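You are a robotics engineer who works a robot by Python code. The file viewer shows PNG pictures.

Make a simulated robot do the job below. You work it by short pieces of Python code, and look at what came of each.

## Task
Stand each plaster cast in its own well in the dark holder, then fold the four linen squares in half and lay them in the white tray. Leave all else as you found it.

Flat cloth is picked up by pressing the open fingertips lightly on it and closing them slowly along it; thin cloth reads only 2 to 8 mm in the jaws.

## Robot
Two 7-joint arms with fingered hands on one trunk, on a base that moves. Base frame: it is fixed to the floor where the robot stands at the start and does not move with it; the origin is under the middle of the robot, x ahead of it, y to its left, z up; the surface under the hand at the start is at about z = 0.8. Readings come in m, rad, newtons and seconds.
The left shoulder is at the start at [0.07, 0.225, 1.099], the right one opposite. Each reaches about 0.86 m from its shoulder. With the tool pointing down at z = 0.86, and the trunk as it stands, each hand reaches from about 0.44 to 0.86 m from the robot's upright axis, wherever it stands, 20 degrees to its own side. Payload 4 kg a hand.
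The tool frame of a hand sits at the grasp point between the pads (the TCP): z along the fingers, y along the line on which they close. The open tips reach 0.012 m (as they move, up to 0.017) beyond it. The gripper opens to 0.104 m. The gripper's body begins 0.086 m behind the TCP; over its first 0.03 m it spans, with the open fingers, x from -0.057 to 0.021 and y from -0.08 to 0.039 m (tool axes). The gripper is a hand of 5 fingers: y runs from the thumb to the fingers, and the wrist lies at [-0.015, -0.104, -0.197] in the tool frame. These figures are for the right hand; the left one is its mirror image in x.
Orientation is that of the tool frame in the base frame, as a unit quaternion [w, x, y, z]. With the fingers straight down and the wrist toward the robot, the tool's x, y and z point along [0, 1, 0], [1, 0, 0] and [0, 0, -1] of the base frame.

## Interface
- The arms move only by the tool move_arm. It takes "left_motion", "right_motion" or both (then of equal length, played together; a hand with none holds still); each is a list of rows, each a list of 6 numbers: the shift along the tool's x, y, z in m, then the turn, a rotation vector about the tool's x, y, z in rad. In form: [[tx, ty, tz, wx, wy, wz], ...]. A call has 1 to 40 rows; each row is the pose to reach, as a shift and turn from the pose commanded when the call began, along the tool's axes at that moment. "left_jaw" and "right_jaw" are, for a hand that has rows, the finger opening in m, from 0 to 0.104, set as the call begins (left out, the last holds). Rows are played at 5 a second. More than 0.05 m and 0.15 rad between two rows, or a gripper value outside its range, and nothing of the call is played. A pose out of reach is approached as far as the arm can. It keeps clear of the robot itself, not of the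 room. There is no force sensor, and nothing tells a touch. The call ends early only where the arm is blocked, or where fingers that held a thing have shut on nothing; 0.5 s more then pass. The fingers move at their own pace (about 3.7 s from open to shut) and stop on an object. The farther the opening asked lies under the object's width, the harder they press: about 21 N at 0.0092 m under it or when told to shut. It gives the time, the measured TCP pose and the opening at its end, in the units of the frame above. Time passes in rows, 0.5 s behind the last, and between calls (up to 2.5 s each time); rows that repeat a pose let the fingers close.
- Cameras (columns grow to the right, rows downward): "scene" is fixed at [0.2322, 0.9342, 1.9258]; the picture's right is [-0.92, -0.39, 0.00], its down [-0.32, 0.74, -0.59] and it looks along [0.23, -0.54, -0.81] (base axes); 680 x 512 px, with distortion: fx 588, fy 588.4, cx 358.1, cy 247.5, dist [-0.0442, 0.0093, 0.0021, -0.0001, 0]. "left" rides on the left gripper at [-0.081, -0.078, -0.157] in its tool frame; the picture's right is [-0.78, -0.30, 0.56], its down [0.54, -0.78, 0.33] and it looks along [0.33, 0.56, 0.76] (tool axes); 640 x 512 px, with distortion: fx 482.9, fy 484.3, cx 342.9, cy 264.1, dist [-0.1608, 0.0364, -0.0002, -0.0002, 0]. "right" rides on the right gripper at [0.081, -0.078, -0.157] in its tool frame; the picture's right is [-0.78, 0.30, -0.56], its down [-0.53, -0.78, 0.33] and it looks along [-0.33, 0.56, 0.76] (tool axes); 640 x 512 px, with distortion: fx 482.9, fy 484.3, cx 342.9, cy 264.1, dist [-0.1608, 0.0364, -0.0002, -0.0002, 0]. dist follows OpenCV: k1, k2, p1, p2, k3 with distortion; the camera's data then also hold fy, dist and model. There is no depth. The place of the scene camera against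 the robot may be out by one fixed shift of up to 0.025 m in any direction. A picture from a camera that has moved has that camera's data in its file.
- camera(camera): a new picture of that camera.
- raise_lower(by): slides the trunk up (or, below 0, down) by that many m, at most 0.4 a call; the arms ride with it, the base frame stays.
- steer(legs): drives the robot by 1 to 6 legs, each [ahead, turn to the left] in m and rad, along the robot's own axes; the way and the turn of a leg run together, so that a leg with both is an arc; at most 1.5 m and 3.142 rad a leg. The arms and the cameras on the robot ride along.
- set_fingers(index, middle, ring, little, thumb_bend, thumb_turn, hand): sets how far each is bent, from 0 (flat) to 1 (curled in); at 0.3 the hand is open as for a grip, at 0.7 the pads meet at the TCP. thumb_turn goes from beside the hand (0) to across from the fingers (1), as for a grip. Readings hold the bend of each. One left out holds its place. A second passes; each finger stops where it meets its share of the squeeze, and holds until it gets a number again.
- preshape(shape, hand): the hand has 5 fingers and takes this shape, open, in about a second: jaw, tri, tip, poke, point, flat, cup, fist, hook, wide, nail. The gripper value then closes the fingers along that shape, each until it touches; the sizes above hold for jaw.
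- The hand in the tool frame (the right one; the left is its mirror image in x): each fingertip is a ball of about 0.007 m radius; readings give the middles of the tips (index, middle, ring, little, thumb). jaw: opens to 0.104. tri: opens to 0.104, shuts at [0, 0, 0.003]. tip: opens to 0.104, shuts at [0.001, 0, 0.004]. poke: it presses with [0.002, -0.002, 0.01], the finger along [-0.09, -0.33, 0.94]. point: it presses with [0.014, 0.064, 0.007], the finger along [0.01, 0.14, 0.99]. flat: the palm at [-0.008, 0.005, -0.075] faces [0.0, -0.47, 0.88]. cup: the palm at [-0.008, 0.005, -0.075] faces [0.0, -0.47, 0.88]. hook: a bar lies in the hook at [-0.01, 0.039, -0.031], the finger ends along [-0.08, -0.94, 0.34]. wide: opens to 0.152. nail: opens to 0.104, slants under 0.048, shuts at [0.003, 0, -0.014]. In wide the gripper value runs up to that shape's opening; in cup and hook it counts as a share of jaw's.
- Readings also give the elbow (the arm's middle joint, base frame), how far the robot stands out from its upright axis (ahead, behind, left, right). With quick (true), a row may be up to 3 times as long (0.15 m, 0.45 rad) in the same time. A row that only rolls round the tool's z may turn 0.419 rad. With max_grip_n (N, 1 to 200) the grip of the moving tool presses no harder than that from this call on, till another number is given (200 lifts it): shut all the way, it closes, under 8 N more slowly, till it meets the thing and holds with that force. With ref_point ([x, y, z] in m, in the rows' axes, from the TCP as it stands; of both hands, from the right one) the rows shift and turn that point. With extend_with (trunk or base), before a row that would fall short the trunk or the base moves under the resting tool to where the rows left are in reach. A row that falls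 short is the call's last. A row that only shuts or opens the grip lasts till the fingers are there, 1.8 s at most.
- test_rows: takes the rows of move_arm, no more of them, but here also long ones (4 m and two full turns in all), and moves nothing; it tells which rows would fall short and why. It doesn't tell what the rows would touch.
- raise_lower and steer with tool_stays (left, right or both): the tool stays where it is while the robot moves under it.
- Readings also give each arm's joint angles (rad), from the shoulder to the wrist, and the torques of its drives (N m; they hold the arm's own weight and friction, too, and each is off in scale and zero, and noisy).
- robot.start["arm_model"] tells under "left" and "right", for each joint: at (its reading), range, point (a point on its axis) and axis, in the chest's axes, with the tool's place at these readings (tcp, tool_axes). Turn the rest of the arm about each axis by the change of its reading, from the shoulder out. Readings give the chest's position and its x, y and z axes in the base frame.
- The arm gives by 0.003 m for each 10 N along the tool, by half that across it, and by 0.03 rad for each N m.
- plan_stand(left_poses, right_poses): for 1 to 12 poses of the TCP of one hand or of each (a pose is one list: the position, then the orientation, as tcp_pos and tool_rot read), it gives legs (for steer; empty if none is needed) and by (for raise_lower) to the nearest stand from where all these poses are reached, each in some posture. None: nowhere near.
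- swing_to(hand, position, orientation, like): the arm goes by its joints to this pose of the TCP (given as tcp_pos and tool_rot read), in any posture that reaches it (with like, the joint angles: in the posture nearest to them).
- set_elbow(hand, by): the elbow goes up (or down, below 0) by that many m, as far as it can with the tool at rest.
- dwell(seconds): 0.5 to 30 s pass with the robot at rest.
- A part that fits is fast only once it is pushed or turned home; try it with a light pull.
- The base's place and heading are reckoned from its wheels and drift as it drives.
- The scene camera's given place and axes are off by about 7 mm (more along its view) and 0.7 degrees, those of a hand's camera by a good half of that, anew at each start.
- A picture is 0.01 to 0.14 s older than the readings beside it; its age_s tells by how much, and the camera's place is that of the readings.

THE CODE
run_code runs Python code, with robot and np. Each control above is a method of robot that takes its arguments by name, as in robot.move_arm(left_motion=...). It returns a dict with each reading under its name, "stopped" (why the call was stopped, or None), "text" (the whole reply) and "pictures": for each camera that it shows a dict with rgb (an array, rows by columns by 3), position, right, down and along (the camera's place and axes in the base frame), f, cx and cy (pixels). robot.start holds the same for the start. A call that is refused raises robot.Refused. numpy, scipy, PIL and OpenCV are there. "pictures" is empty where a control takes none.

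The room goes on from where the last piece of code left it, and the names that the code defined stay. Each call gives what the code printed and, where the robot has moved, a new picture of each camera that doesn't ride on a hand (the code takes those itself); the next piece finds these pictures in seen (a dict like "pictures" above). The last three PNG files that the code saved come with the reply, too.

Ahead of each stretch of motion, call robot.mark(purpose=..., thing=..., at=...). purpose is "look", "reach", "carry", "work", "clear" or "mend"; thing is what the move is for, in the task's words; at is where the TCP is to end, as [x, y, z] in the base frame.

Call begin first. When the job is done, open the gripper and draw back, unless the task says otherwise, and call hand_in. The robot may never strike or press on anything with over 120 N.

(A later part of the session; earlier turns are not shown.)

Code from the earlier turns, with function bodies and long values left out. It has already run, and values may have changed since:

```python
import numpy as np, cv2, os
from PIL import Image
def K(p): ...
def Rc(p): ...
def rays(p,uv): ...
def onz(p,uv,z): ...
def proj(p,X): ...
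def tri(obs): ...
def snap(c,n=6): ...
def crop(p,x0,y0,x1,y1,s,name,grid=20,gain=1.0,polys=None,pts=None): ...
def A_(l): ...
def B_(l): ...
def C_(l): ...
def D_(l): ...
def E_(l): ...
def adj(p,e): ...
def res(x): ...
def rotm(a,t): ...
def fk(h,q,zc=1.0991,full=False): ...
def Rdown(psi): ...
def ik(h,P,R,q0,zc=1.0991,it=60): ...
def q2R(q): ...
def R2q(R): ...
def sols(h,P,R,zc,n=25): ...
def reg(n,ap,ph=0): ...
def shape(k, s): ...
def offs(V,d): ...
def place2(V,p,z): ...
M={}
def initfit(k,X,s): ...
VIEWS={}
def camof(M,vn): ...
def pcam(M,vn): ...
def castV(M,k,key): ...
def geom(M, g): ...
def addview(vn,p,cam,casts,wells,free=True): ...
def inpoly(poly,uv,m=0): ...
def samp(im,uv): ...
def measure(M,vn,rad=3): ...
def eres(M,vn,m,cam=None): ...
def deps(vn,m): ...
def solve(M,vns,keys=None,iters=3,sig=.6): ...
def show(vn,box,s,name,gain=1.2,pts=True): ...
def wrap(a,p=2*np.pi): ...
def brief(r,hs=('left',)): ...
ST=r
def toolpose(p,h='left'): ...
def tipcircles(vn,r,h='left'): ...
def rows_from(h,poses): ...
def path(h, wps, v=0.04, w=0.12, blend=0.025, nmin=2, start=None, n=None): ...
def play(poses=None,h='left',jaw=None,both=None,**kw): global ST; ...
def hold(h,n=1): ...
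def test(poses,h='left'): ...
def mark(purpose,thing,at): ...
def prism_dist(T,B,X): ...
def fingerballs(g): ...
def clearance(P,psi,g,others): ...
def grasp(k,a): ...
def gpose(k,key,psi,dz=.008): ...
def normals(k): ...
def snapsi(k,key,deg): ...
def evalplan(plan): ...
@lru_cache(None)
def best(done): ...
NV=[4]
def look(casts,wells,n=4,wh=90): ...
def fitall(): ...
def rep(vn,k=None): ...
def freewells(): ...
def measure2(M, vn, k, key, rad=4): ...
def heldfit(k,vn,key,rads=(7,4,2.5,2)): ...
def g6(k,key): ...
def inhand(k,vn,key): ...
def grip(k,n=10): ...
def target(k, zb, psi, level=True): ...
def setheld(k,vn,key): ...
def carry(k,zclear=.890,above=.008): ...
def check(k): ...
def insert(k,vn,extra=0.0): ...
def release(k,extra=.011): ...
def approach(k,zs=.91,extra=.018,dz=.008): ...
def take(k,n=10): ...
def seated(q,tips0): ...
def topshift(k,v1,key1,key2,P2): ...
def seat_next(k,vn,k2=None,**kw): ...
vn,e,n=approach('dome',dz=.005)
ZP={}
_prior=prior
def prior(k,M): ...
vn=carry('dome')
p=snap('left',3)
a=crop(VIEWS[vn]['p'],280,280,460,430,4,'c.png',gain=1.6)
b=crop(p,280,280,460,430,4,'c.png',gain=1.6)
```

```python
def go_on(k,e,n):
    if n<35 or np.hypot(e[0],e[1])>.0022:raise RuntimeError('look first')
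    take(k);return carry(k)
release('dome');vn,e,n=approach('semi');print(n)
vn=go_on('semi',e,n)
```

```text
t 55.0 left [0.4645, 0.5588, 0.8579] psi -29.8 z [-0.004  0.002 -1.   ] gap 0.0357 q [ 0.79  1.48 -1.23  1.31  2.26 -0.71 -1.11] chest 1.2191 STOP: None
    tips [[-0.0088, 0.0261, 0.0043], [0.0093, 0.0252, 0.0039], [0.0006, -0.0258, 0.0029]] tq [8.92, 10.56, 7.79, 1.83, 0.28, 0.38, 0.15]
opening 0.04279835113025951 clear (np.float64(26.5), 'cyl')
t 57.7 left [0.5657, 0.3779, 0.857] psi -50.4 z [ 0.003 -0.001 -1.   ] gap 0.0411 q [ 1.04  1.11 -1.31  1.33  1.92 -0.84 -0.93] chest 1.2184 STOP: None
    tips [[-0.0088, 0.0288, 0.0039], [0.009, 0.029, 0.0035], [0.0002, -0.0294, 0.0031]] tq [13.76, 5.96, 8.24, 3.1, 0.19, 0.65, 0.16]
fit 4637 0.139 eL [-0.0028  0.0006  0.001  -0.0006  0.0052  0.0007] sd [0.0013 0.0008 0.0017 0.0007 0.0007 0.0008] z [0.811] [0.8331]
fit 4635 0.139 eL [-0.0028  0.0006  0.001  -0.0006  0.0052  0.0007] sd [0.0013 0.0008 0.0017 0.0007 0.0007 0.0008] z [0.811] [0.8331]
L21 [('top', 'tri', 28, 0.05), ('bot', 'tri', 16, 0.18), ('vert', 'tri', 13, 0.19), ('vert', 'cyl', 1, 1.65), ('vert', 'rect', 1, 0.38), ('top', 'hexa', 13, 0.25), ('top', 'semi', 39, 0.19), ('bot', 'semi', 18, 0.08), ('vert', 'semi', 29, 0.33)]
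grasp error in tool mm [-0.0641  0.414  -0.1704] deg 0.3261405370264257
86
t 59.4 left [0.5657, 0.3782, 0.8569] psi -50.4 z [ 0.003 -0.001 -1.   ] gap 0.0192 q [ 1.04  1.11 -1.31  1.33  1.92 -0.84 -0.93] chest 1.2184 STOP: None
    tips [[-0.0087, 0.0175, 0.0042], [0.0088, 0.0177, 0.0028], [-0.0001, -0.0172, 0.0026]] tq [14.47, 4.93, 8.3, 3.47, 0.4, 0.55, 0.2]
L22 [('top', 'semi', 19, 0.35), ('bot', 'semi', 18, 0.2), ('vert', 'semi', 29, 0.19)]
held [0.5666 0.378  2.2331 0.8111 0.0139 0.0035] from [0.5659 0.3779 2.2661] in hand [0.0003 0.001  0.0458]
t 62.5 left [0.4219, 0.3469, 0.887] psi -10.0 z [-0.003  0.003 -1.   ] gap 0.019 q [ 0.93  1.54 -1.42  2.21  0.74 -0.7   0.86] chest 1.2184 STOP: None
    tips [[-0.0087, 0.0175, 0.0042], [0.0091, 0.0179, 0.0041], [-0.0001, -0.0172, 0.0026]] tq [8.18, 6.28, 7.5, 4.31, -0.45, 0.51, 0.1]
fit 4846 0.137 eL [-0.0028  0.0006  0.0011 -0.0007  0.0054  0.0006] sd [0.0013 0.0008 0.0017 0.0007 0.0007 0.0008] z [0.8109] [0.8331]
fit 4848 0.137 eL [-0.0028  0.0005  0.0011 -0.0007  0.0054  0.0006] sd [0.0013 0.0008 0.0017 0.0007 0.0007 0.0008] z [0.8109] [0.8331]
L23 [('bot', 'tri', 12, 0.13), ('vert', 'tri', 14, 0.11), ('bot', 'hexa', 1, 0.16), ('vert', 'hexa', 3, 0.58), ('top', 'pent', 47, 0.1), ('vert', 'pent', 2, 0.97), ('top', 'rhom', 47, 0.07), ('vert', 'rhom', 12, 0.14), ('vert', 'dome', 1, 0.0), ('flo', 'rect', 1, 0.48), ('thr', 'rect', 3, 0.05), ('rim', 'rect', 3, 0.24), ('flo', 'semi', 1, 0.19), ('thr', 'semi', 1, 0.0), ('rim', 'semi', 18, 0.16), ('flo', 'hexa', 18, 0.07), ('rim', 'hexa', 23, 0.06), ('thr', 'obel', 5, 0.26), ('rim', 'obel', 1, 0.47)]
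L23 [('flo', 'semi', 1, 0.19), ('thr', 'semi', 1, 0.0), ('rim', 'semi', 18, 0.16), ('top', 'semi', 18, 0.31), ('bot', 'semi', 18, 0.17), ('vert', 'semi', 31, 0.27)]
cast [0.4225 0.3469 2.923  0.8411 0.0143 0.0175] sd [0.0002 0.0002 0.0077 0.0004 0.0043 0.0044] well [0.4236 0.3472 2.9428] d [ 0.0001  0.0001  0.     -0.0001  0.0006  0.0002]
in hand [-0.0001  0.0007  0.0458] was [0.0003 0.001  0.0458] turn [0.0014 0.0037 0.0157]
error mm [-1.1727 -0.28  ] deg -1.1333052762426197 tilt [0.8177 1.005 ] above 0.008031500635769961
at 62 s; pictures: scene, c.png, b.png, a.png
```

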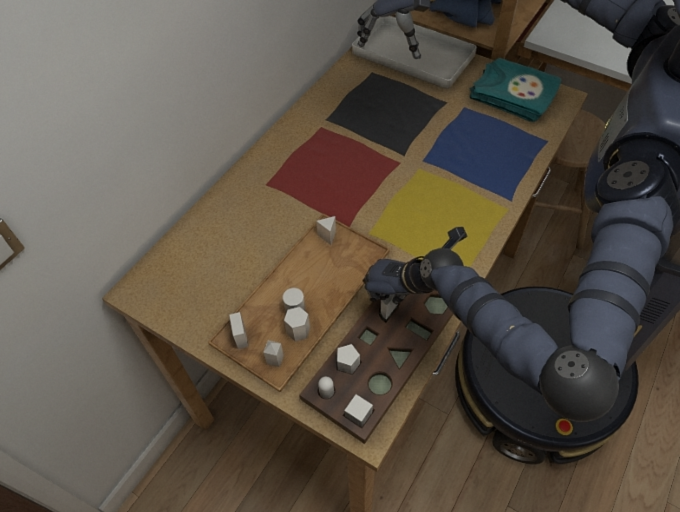

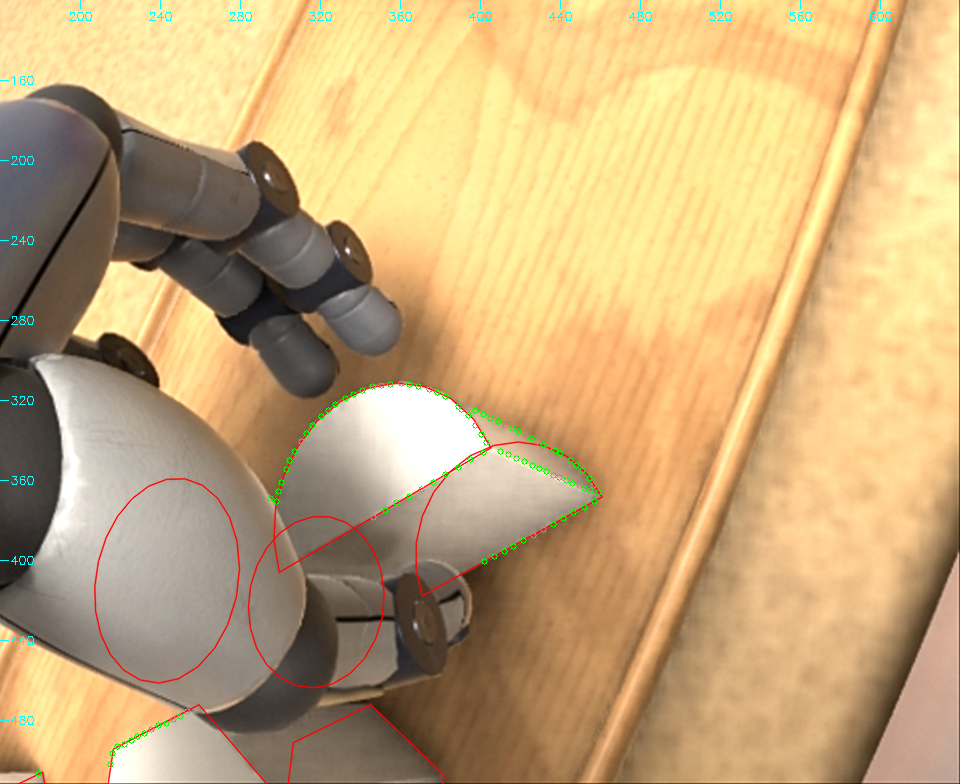

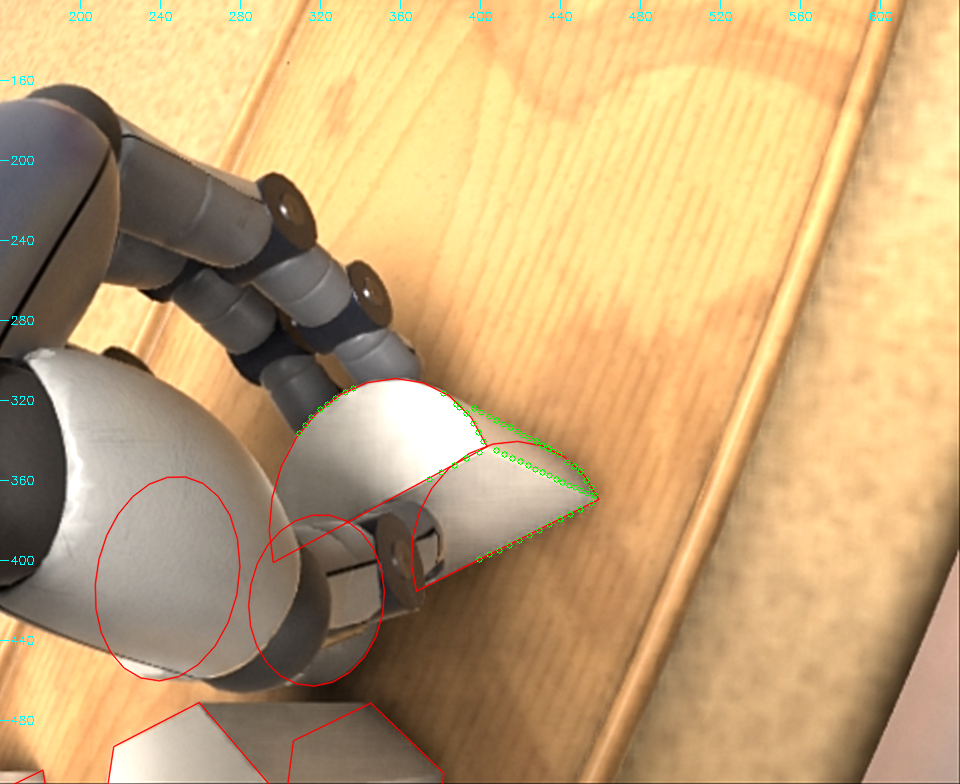

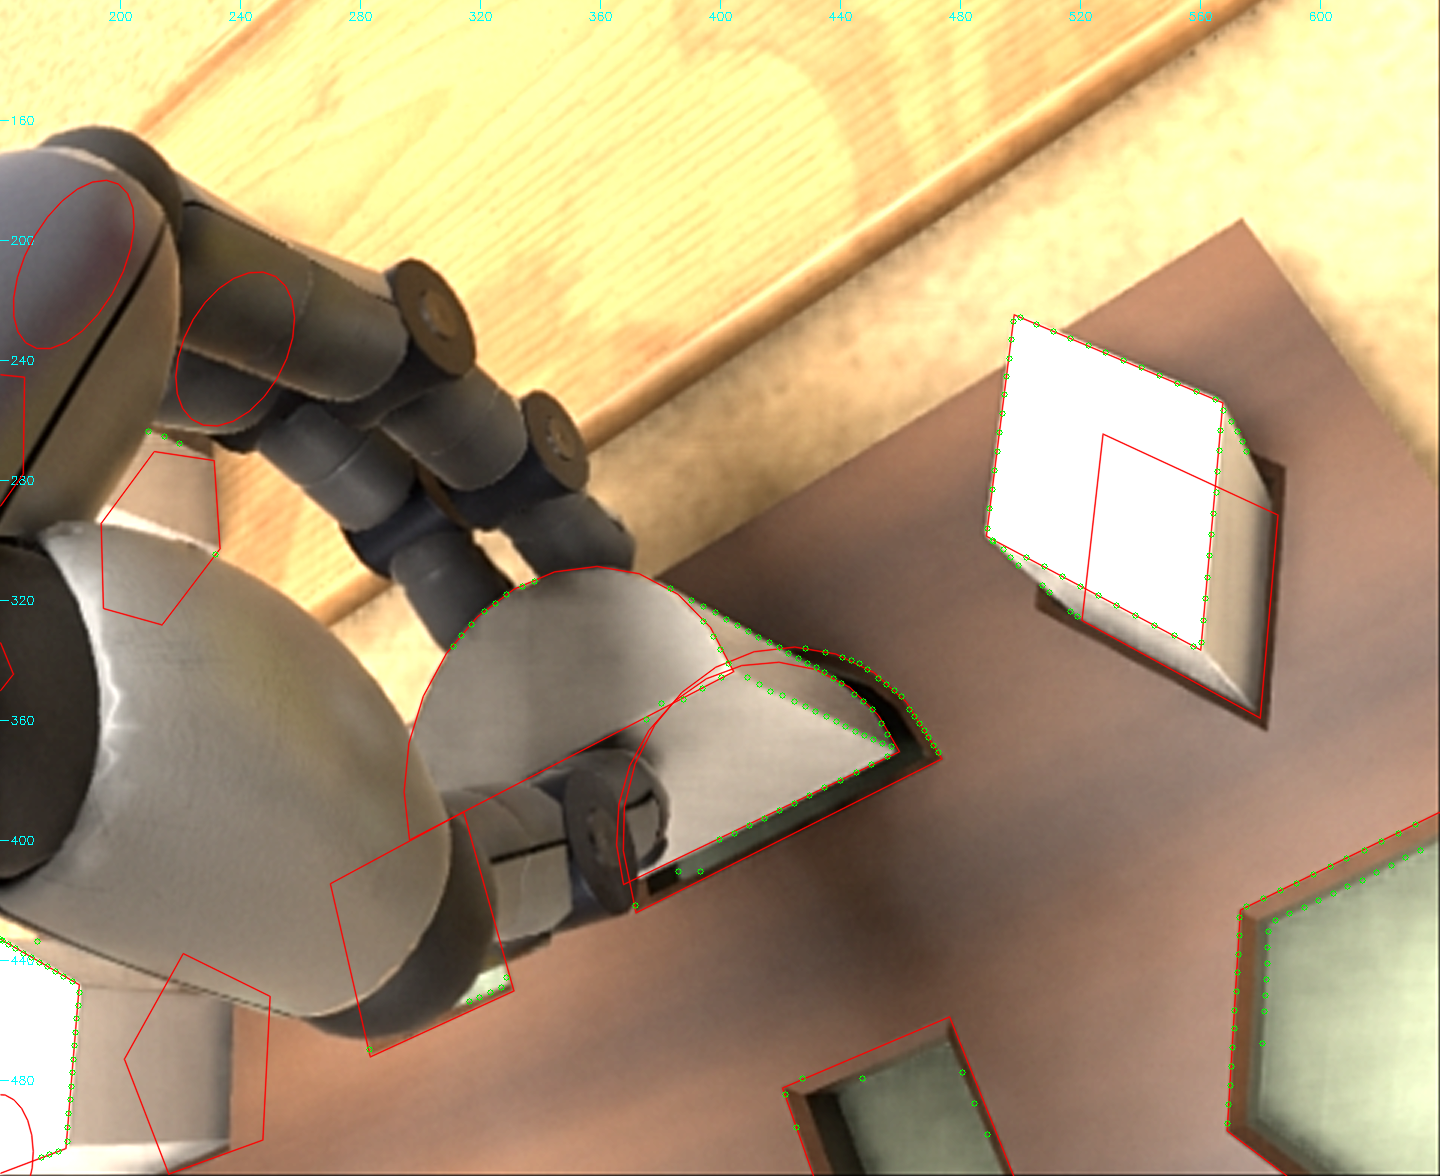

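```python
vn,e,n=seat_next('semi',vn,'rect');print(n)
```

```text
t 64.0 left [0.4231, 0.3483, 0.865] psi -8.8 z [ 0.015 -0.014 -1.   ] gap 0.019 q [ 0.88  1.52 -1.45  2.17  0.62 -0.64  0.97] chest 1.2184 STOP: None
    tips [[-0.0087, 0.0175, 0.0042], [0.0093, 0.0182, 0.0033], [-0.0001, -0.0172, 0.0026]] tq [7.04, 7.02, 6.79, 4.25, -0.55, 0.5, 0.2]
seated: off mm [ 0.3893 -0.2301] over floor mm 0.0 tilt [-0.472   0.7057] slip [-0.0005 -0.0002 -0.    ]
top shift px [ 0.2385 -1.0682] finger give 0.0008000000000000004
t 65.5 left [0.423, 0.3484, 0.8651] psi -8.8 z [ 0.015 -0.014 -1.   ] gap 0.0348 q [ 0.88  1.52 -1.44  2.17  0.62 -0.64  0.97] chest 1.2184 STOP: None
    tips [[-0.0095, 0.0252, 0.0042], [0.0091, 0.0248, 0.0045], [0.0001, -0.0255, 0.0021]] tq [7.12, 6.43, 6.84, 4.05, -0.52, 0.51, 0.16]
opening 0.04010926317264456 clear (np.float64(44.7), 'obel')
t 68.6 left [0.681, 0.5162, 0.8618] psi 39.3 z [ 0.002 -0.001 -1.   ] gap 0.0388 q [ 1.16  0.84 -1.33  0.9   0.87 -0.91  0.97] chest 1.2191 STOP: None
    tips [[-0.0092, 0.0264, 0.0044], [0.0085, 0.0275, 0.0048], [0.0006, -0.0275, 0.0028]] tq [18.56, 4.34, 5.63, 3.33, -0.74, 0.48, 0.2]
fit 4941 0.139 eL [-0.0027  0.0005  0.001  -0.0008  0.0052  0.0006] sd [0.0013 0.0008 0.0017 0.0007 0.0006 0.0008] z [0.8109] [0.8331]
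fit 4942 0.139 eL [-0.0027  0.0005  0.001  -0.0008  0.0051  0.0006] sd [0.0013 0.0008 0.0017 0.0007 0.0006 0.0008] z [0.8109] [0.8331]
L25 [('top', 'rect', 38, 0.23), ('bot', 'rect', 23, 0.29), ('vert', 'rect', 33, 0.16)]
grasp error in tool mm [ 0.5806  0.3099 -0.1127] deg 0.5843343938330695
94
at 69 s; pictures: scene, b.png, c.png
```

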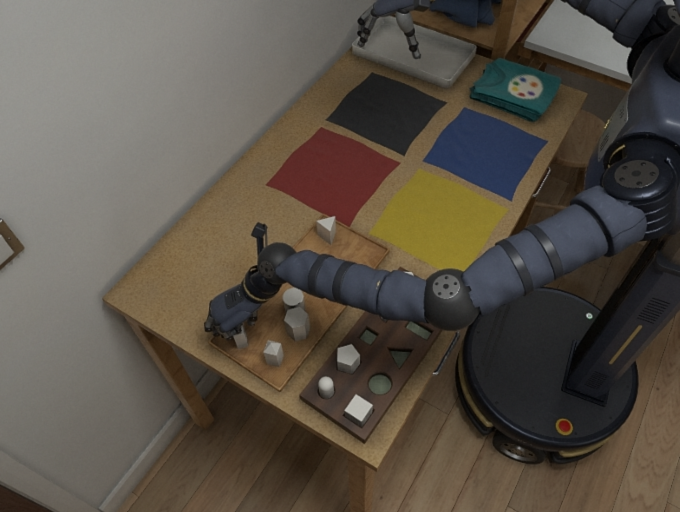

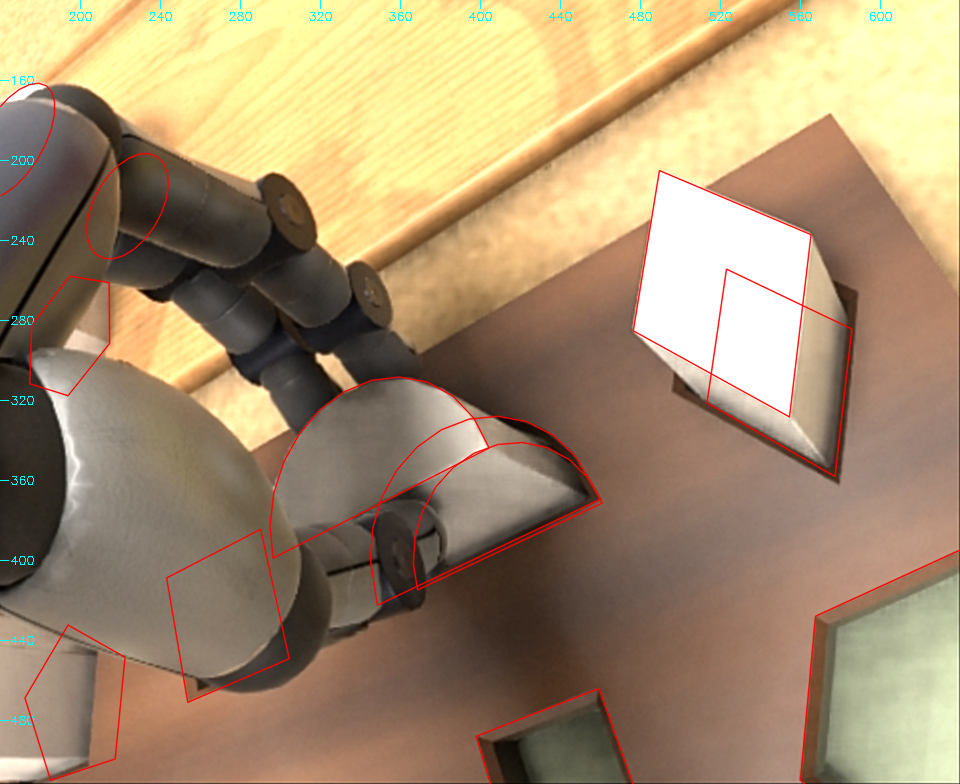

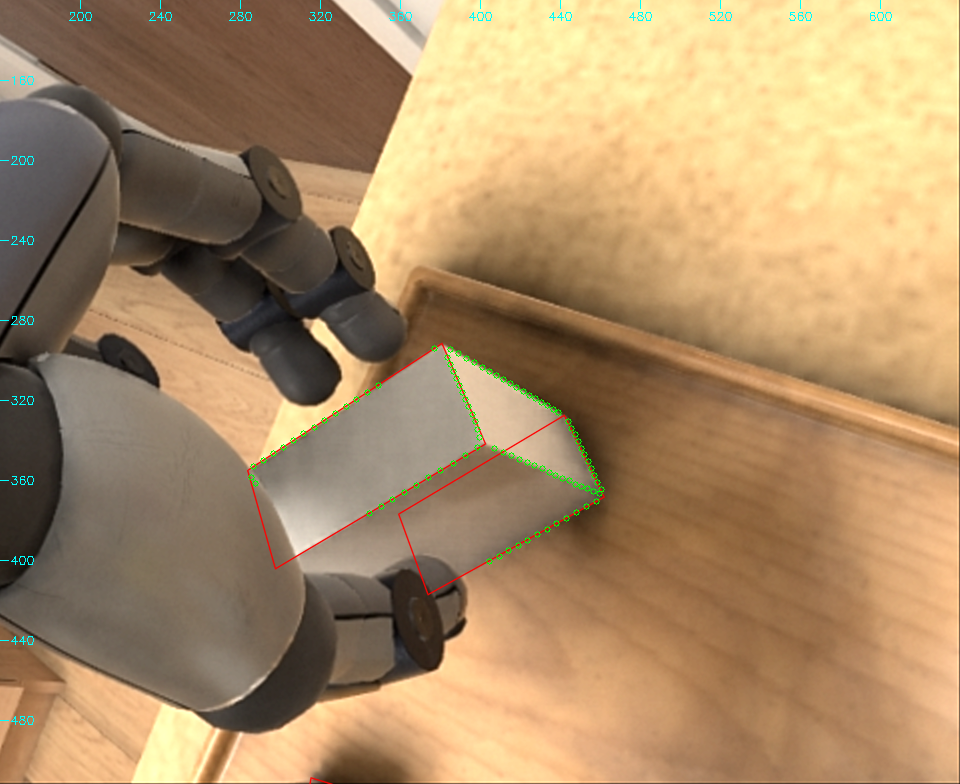

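```python
vn=go_on('rect',e,n)
```

```text
t 70.3 left [0.6811, 0.5164, 0.8616] psi 39.8 z [ 0.002 -0.001 -1.   ] gap 0.0173 q [ 1.16  0.83 -1.33  0.9   0.86 -0.92  0.98] chest 1.2191 STOP: None
    tips [[-0.0089, 0.0146, 0.0037], [0.008, 0.0159, 0.0038], [0.0001, -0.0167, 0.003]] tq [18.21, 4.05, 6.56, 3.13, -0.6, 0.54, 0.17]
L26 [('top', 'rect', 22, 0.15), ('bot', 'rect', 25, 0.17), ('vert', 'rect', 35, 0.15)]
held [ 0.6801  0.5155  0.6501  0.8108 -0.0231  0.0199] from [0.6811 0.5166 0.696 ] in hand [ 0.0003 -0.0013  0.0505]
t 74.0 left [0.348, 0.3643, 0.8913] psi 81.1 z [-0.    -0.004 -1.   ] gap 0.0172 q [ 0.97  1.25 -1.45  2.36  0.76 -1.93  2.52] chest 1.2187 STOP: None
    tips [[-0.0089, 0.0146, 0.0037], [0.0085, 0.0163, 0.0029], [0.0001, -0.0167, 0.003]] tq [9.16, 4.84, 5.86, 4.91, -0.54, -0.72, 0.14]
fit 5314 0.142 eL [-0.0026  0.0003  0.0011 -0.0011  0.0048  0.0006] sd [0.0013 0.0008 0.0017 0.0006 0.0006 0.0007] z [0.8109] [0.8331]
fit 5337 0.139 eL [-0.0026  0.0003  0.0011 -0.0011  0.0047  0.0006] sd [0.0013 0.0008 0.0017 0.0006 0.0006 0.0007] z [0.8109] [0.8331]
L27 [('top', 'pent', 59, 0.1), ('vert', 'pent', 16, 0.22), ('top', 'rhom', 22, 0.12), ('top', 'cube', 44, 0.08), ('vert', 'cube', 12, 0.08), ('vert', 'dome', 14, 0.11), ('top', 'semi', 75, 0.18), ('vert', 'semi', 2, 0.05), ('flo', 'tri', 16, 0.1), ('rim', 'tri', 15, 0.11), ('flo', 'cyl', 20, 0.17), ('thr', 'cyl', 5, 0.09), ('rim', 'cyl', 22, 0.24), ('rim', 'rect', 3, 0.11), ('rim', 'hexa', 11, 0.13), ('flo', 'obel', 12, 0.13), ('thr', 'obel', 11, 0.05), ('rim', 'obel', 36, 0.18)]
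L27 [('rim', 'rect', 3, 0.11), ('top', 'rect', 25, 0.29), ('bot', 'rect', 24, 0.13), ('vert', 'rect', 34, 0.24)]
cast [ 0.3459  0.3625  1.3774  0.8406 -0.0332  0.034 ] sd [0.0001 0.0002 0.0052 0.0004 0.0036 0.0027] well [ 0.3474  0.3626 -1.7728] d [ 0.     -0.0002  0.0001 -0.0003 -0.001   0.001 ]
in hand [ 0.0021 -0.0016  0.0506] was [ 0.0003 -0.0013  0.0505] turn [ 0.0039  0.0326 -0.0077]
error mm [-1.4359 -0.0952] deg 0.494236465446165 tilt [-1.901   1.9474] above 0.007553890857144863
at 74 s; pictures: scene, b.png, a.png
```

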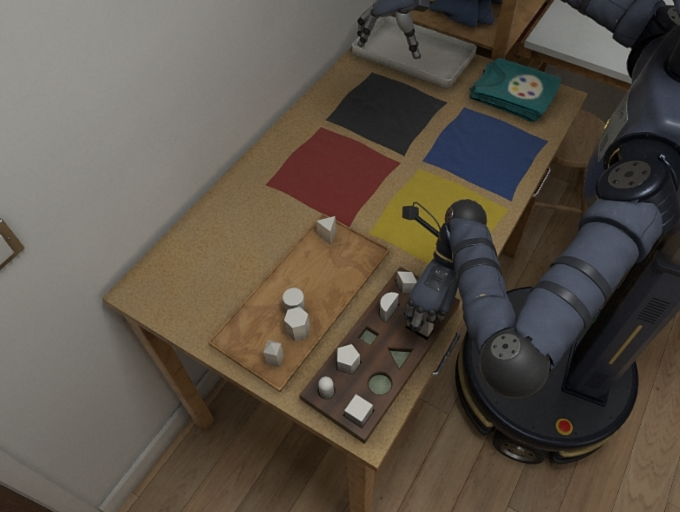

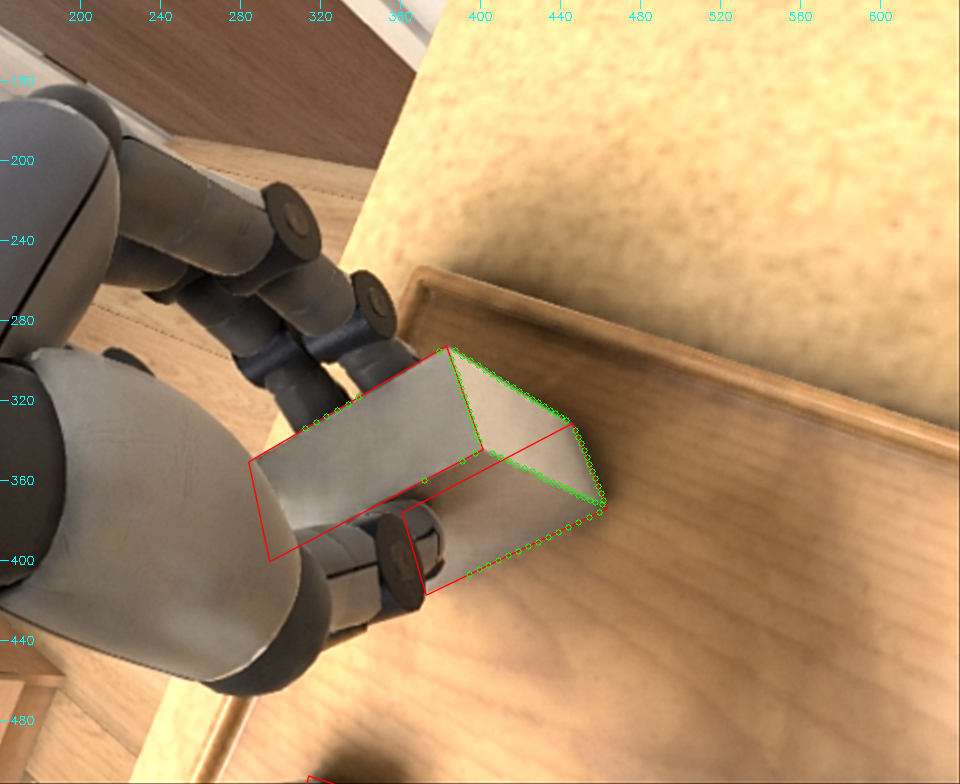

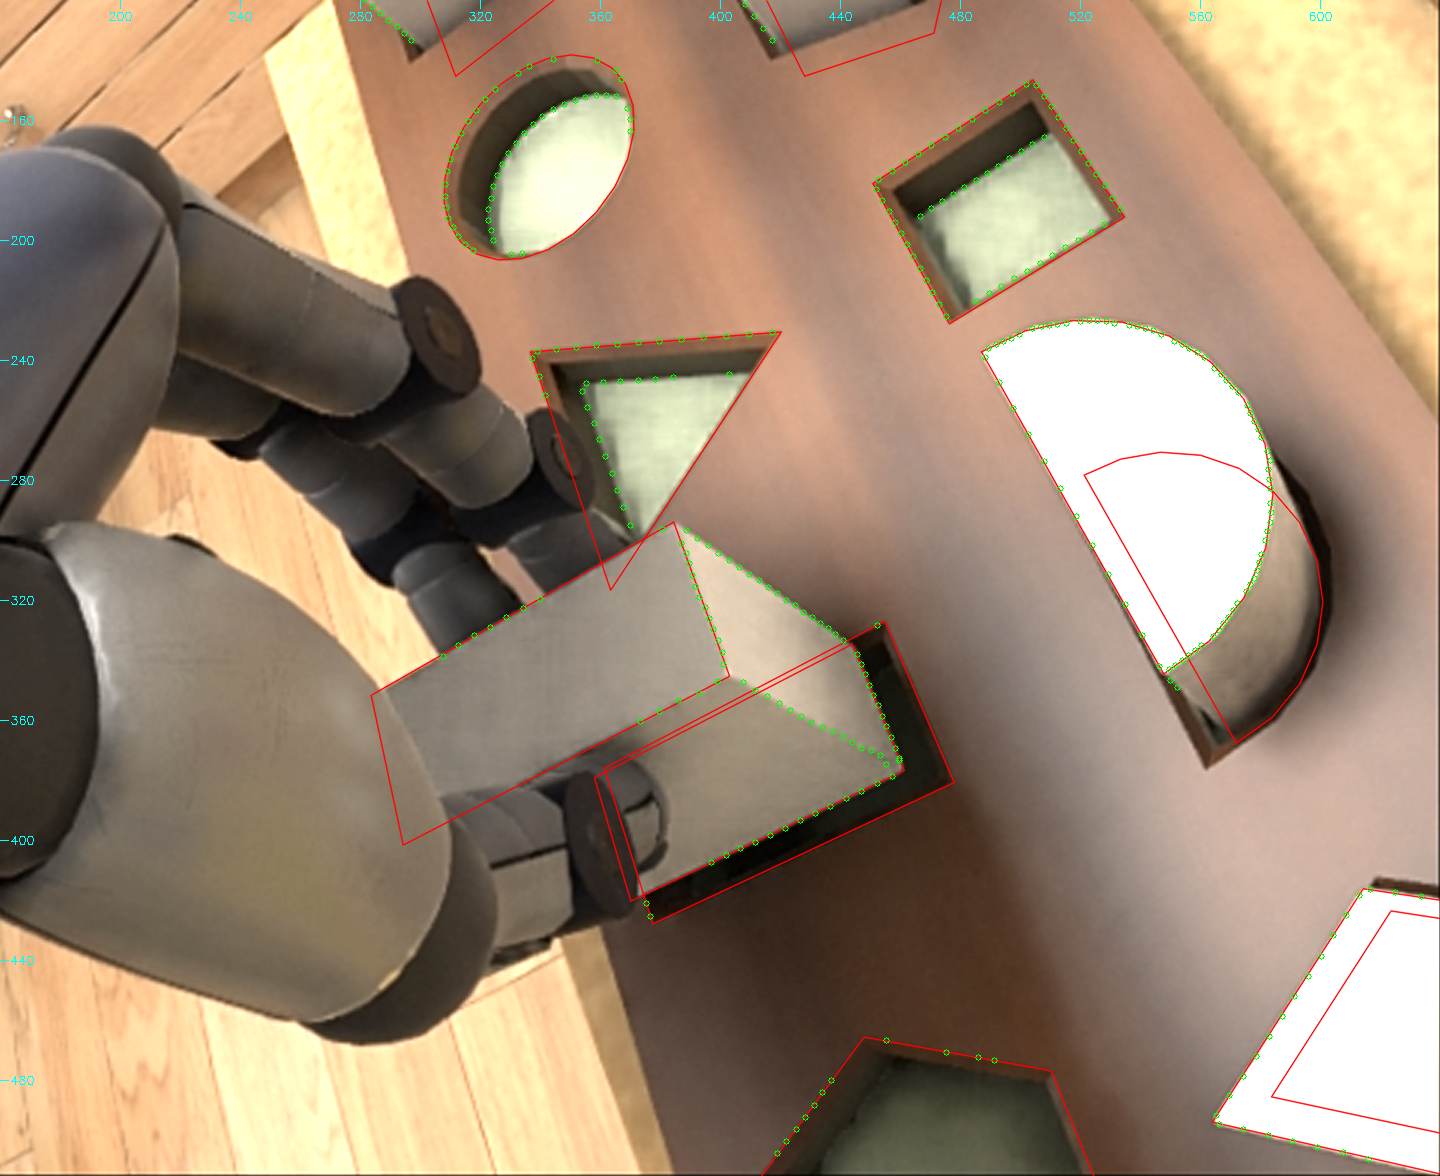

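```python
_play=play
def play(poses=None,h='left',jaw=None,both=None,notest=False,**kw):
    if not notest:
        d=both or {h:poses};t=robot.test_rows(**{hh+'_motion':rows_from(hh,ps) for hh,ps in d.items()})['text']
        if not t.startswith('every'):print(t);raise RuntimeError('out of reach')
    return _play(poses,h,jaw,both,**kw)
vn,e,n=seat_next('rect',vn,'obel',dz=.004);print(n)
```

```text
t 75.4 left [0.3481, 0.3625, 0.8699] psi 80.5 z [ 0.031  0.03  -0.999] gap 0.0172 q [ 0.92  1.21 -1.49  2.34  0.65 -1.92  2.56] chest 1.2186 STOP: None
    tips [[-0.0089, 0.0146, 0.0037], [0.0085, 0.0163, 0.0029], [0.0001, -0.0167, 0.003]] tq [7.93, 5.07, 5.41, 5.13, -0.67, -0.63, 0.22]
seated: off mm [ 0.3401 -0.4517] over floor mm 0.1 tilt [-0.3078  0.391 ] slip [ 0.     -0.0004  0.    ]
top shift px [ 0.4806 -0.1566] finger give 0.0
t 76.9 left [0.3481, 0.3624, 0.8703] psi 80.5 z [ 0.033  0.029 -0.999] gap 0.0323 q [ 0.92  1.21 -1.49  2.34  0.65 -1.92  2.56] chest 1.2186 STOP: None
    tips [[-0.0082, 0.0227, 0.0042], [0.0086, 0.0229, 0.0044], [-0.0005, -0.0232, 0.0028]] tq [8.22, 5.01, 5.24, 4.75, -0.6, -0.66, 0.14]
opening 0.04497100468659308 clear (np.float64(40.9), 'hexa')
t 80.3 left [0.5932, 0.5324, 0.8508] psi 7.5 z [-0.001 -0.002 -1.   ] gap 0.043 q [ 1.08  1.19 -1.41  1.23  1.32 -0.6   0.28] chest 1.2189 STOP: None
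    tips [[-0.0083, 0.0288, 0.0045], [0.0098, 0.029, 0.0035], [0.0004, -0.0297, 0.0031]] tq [13.3, 6.46, 7.64, 2.67, -0.32, 0.94, 0.14]
fit 5549 0.142 eL [-0.0025  0.0003  0.001  -0.0009  0.0045  0.0008] sd [0.0013 0.0008 0.0017 0.0006 0.0006 0.0007] z [0.8109] [0.8331]
fit 5553 0.14 eL [-0.0025  0.0003  0.001  -0.0009  0.0045  0.0008] sd [0.0013 0.0008 0.0017 0.0006 0.0006 0.0007] z [0.8109] [0.8331]
L29 [('top', 'cyl', 62, 0.17), ('bot', 'cyl', 3, 0.7), ('vert', 'cyl', 7, 0.87), ('top', 'hexa', 69, 0.14), ('bot', 'hexa', 9, 0.56), ('vert', 'hexa', 18, 0.64), ('bot', 'obel', 24, 0.1), ('vert', 'obel', 24, 0.24)]
grasp error in tool mm [ 0.5327 -0.267  -0.1113] deg 1.6548635063353372
48
at 80 s; pictures: scene, b.png, c.png
```

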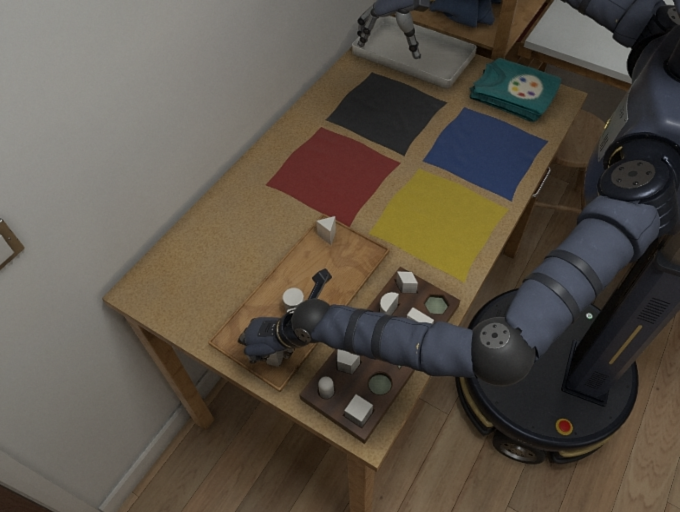

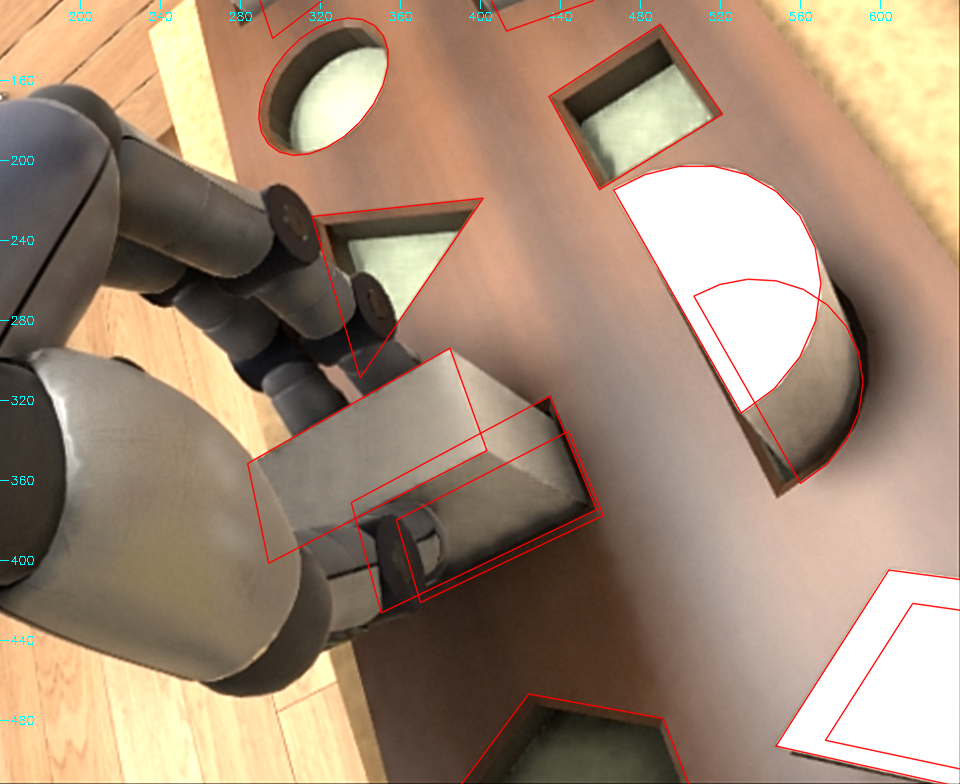

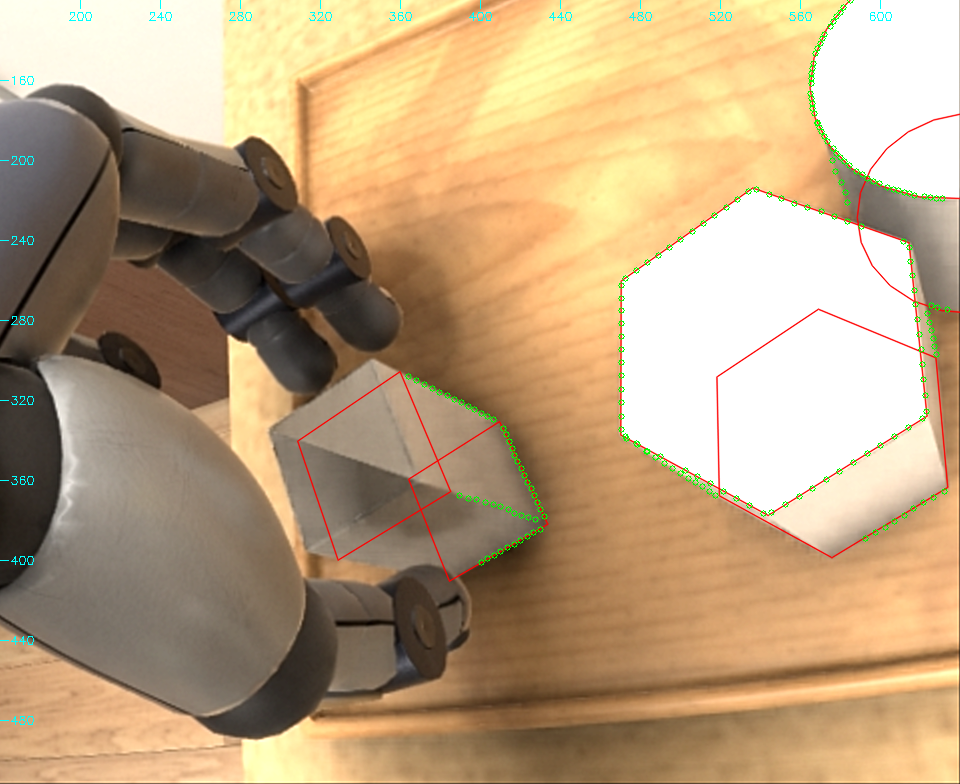

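```python
p=pcam(M,vn);uv=np.array([(372,358),(269,427),(304,552),(418,482)])/2+[160,120]
best_=min(((np.linalg.norm(proj(p,place2(shape('obel',M['s_obel']),M['c_obel'],M['ztray'][0]+h))[None]-uv[:,None],axis=2).min(1).mean(),h) for h in np.arange(.04,.065,.0005)))
ap=min((np.linalg.norm(proj(p,np.r_[M['c_obel'][:2],M['ztray'][0]+h])[0]-(np.array([296,441])/2+[160,120])),h) for h in np.arange(.05,.08,.0005))
print(best_,ap)
M['h_obel']=np.array([best_[1]])
carry.__defaults__=(.897,.008)
vn=go_on('obel',e,n)
```

```text
(np.float64(1.4470147363129124), np.float64(0.054500000000000014)) (np.float64(0.7899471663690553), np.float64(0.06700000000000002))
t 82.0 left [0.593, 0.5324, 0.8511] psi 7.5 z [-0.001 -0.002 -1.   ] gap 0.0243 q [ 1.08  1.19 -1.41  1.23  1.32 -0.6   0.28] chest 1.2189 STOP: None
    tips [[-0.0075, 0.0198, 0.0043], [0.0092, 0.0193, 0.0041], [0.0001, -0.0177, 0.0031]] tq [13.29, 5.99, 7.8, 2.27, -0.32, 0.81, 0.17]
L30 [('bot', 'obel', 23, 0.07), ('vert', 'obel', 25, 0.17)]
held [0.5937 0.5328 0.1948 0.8109 0.0044 0.01  ] from [0.5928 0.5328 0.1609] in hand [0.0004 0.0009 0.0402]
t 85.1 left [0.4352, 0.4177, 0.8814] psi -15.1 z [-0.001  0.002 -1.   ] gap 0.0228 q [ 1.02  1.61 -1.5   1.99  1.18 -0.5   0.31] chest 1.2182 STOP: None
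    tips [[-0.0094, 0.0196, 0.0041], [0.0092, 0.0193, 0.0041], [0.0001, -0.0177, 0.0031]] tq [7.51, 6.14, 8.32, 3.46, -0.27, 0.83, 0.15]
fit 5786 0.144 eL [-0.0025  0.0003  0.001  -0.0009  0.0047  0.0007] sd [0.0013 0.0008 0.0017 0.0006 0.0005 0.0007] z [0.8109] [0.8331]
fit 5784 0.142 eL [-0.0026  0.0003  0.001  -0.0008  0.0047  0.0007] sd [0.0013 0.0008 0.0017 0.0006 0.0005 0.0007] z [0.8109] [0.8331]
L31 [('top', 'cyl', 37, 0.27), ('bot', 'cyl', 6, 0.47), ('vert', 'cyl', 1, 0.48), ('bot', 'hexa', 8, 0.36), ('vert', 'hexa', 8, 0.42), ('top', 'pent', 20, 0.05), ('vert', 'pent', 8, 0.26), ('top', 'rhom', 8, 0.14), ('vert', 'dome', 6, 0.05), ('top', 'semi', 72, 0.14), ('vert', 'semi', 13, 0.42), ('top', 'rect', 24, 0.08), ('flo', 'tri', 1, 0.19), ('thr', 'tri', 4, 0.03), ('rim', 'tri', 13, 0.1), ('rim', 'obel', 2, 0.05)]
L31 [('rim', 'obel', 2, 0.05), ('bot', 'obel', 24, 0.12), ('vert', 'obel', 26, 0.24)]
cast [ 0.436   0.4187 -0.228   0.841   0.0164  0.0093] sd [0.0002 0.0001 0.0075 0.0004 0.0079 0.0131] well [ 0.4361  0.4179 -0.2003] d [ 0.      0.     -0.      0.0002  0.0006 -0.0004]
in hand [0.0011 0.0008 0.0402] was [0.0004 0.0009 0.0402] turn [0.0036 0.0046 0.026 ]
error mm [-0.059   0.7799] deg -1.5838181748767037 tilt [0.9381 0.5348] above 0.007975626734912478
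at 85 s; pictures: scene, b.png, a.png
```

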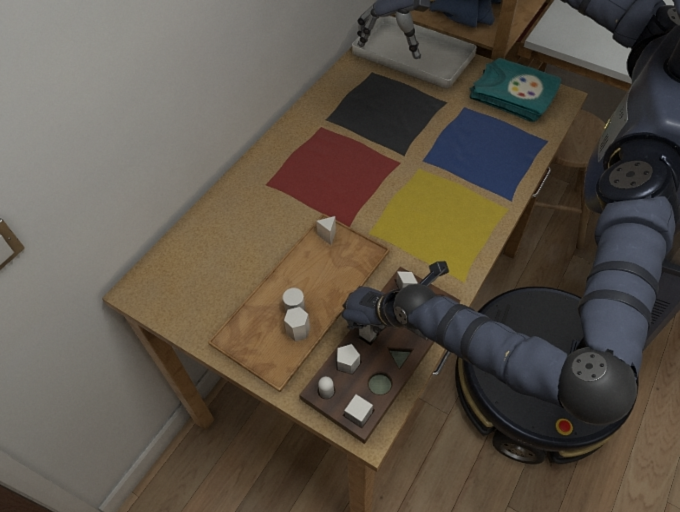

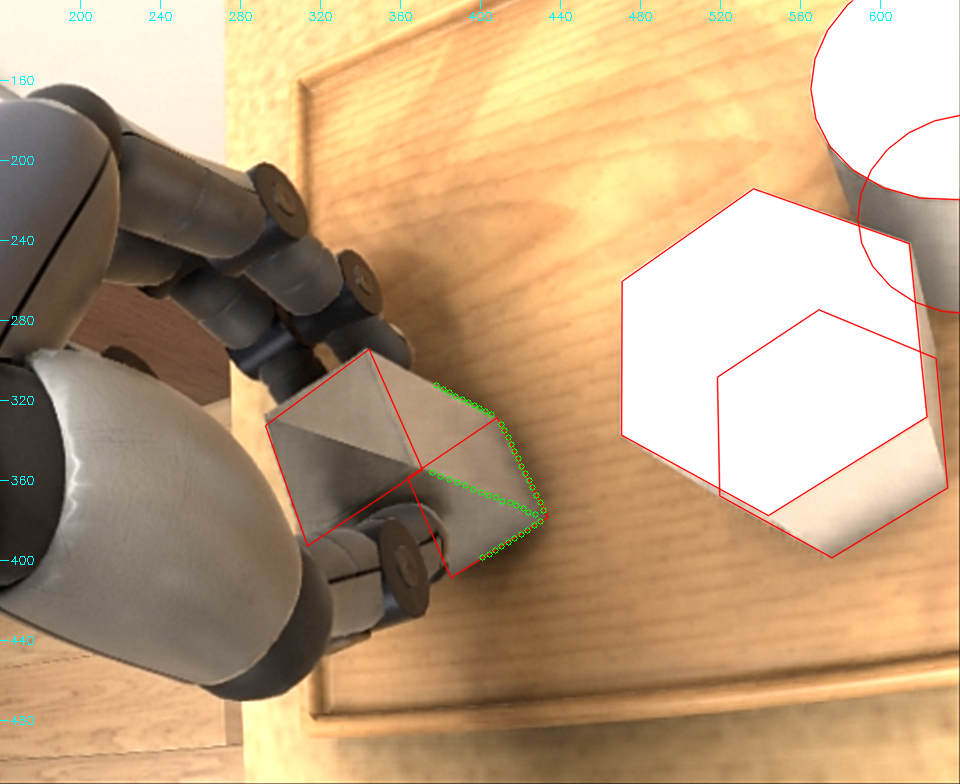

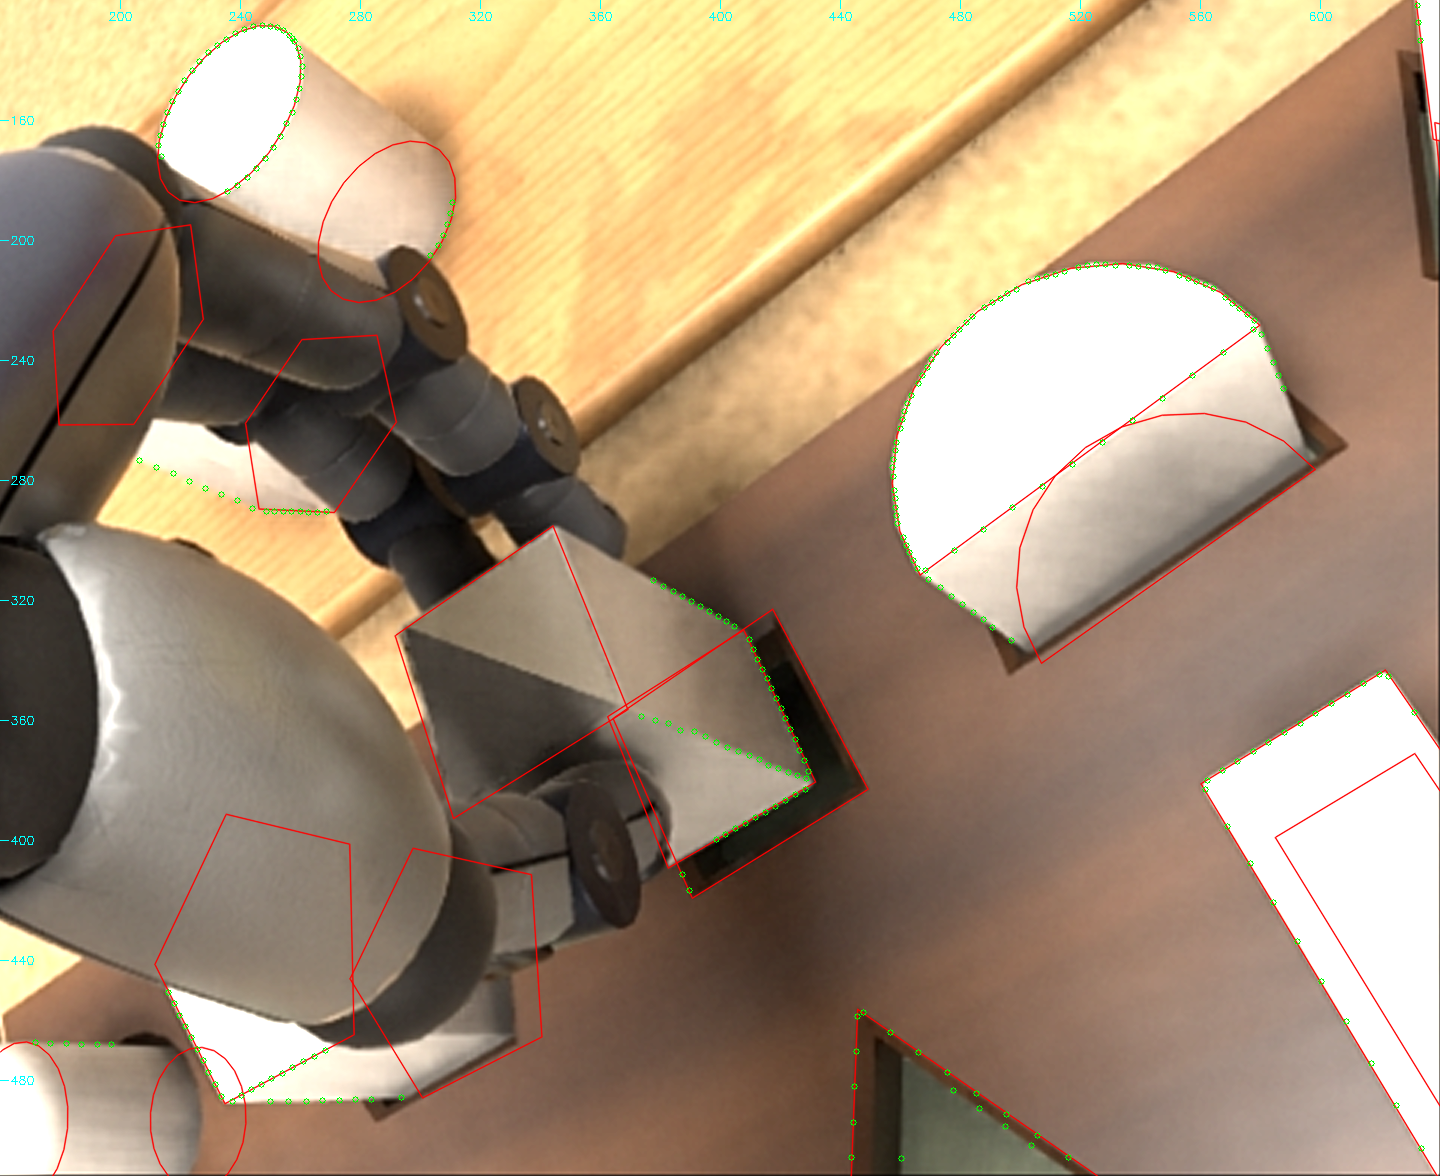

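```python
q=insert('obel',vn)
p=snap('left',3)
a=crop(VIEWS[vn]['p'],280,280,460,430,4,'c.png',gain=1.6);b=crop(p,280,280,460,430,4,'c.png',gain=1.6);Image.fromarray(np.hstack([a,b])).save('c.png')
```

```text
t 86.6 left [0.4353, 0.4182, 0.8596] psi -13.6 z [ 0.005 -0.016 -1.   ] gap 0.0228 q [ 0.98  1.58 -1.53  1.96  1.09 -0.43  0.4 ] chest 1.2182 STOP: None
    tips [[-0.0094, 0.0196, 0.0041], [0.0092, 0.0193, 0.0041], [0.0001, -0.0177, 0.0031]] tq [6.83, 6.35, 7.55, 2.72, -0.33, 0.91, 0.21]
seated: off mm [0.5766 0.9421] over floor mm 0.0 tilt [0.5732 0.3245] slip [ 0.0002  0.0002 -0.    ]
at 87 s; pictures: scene, b.png, c.png
```

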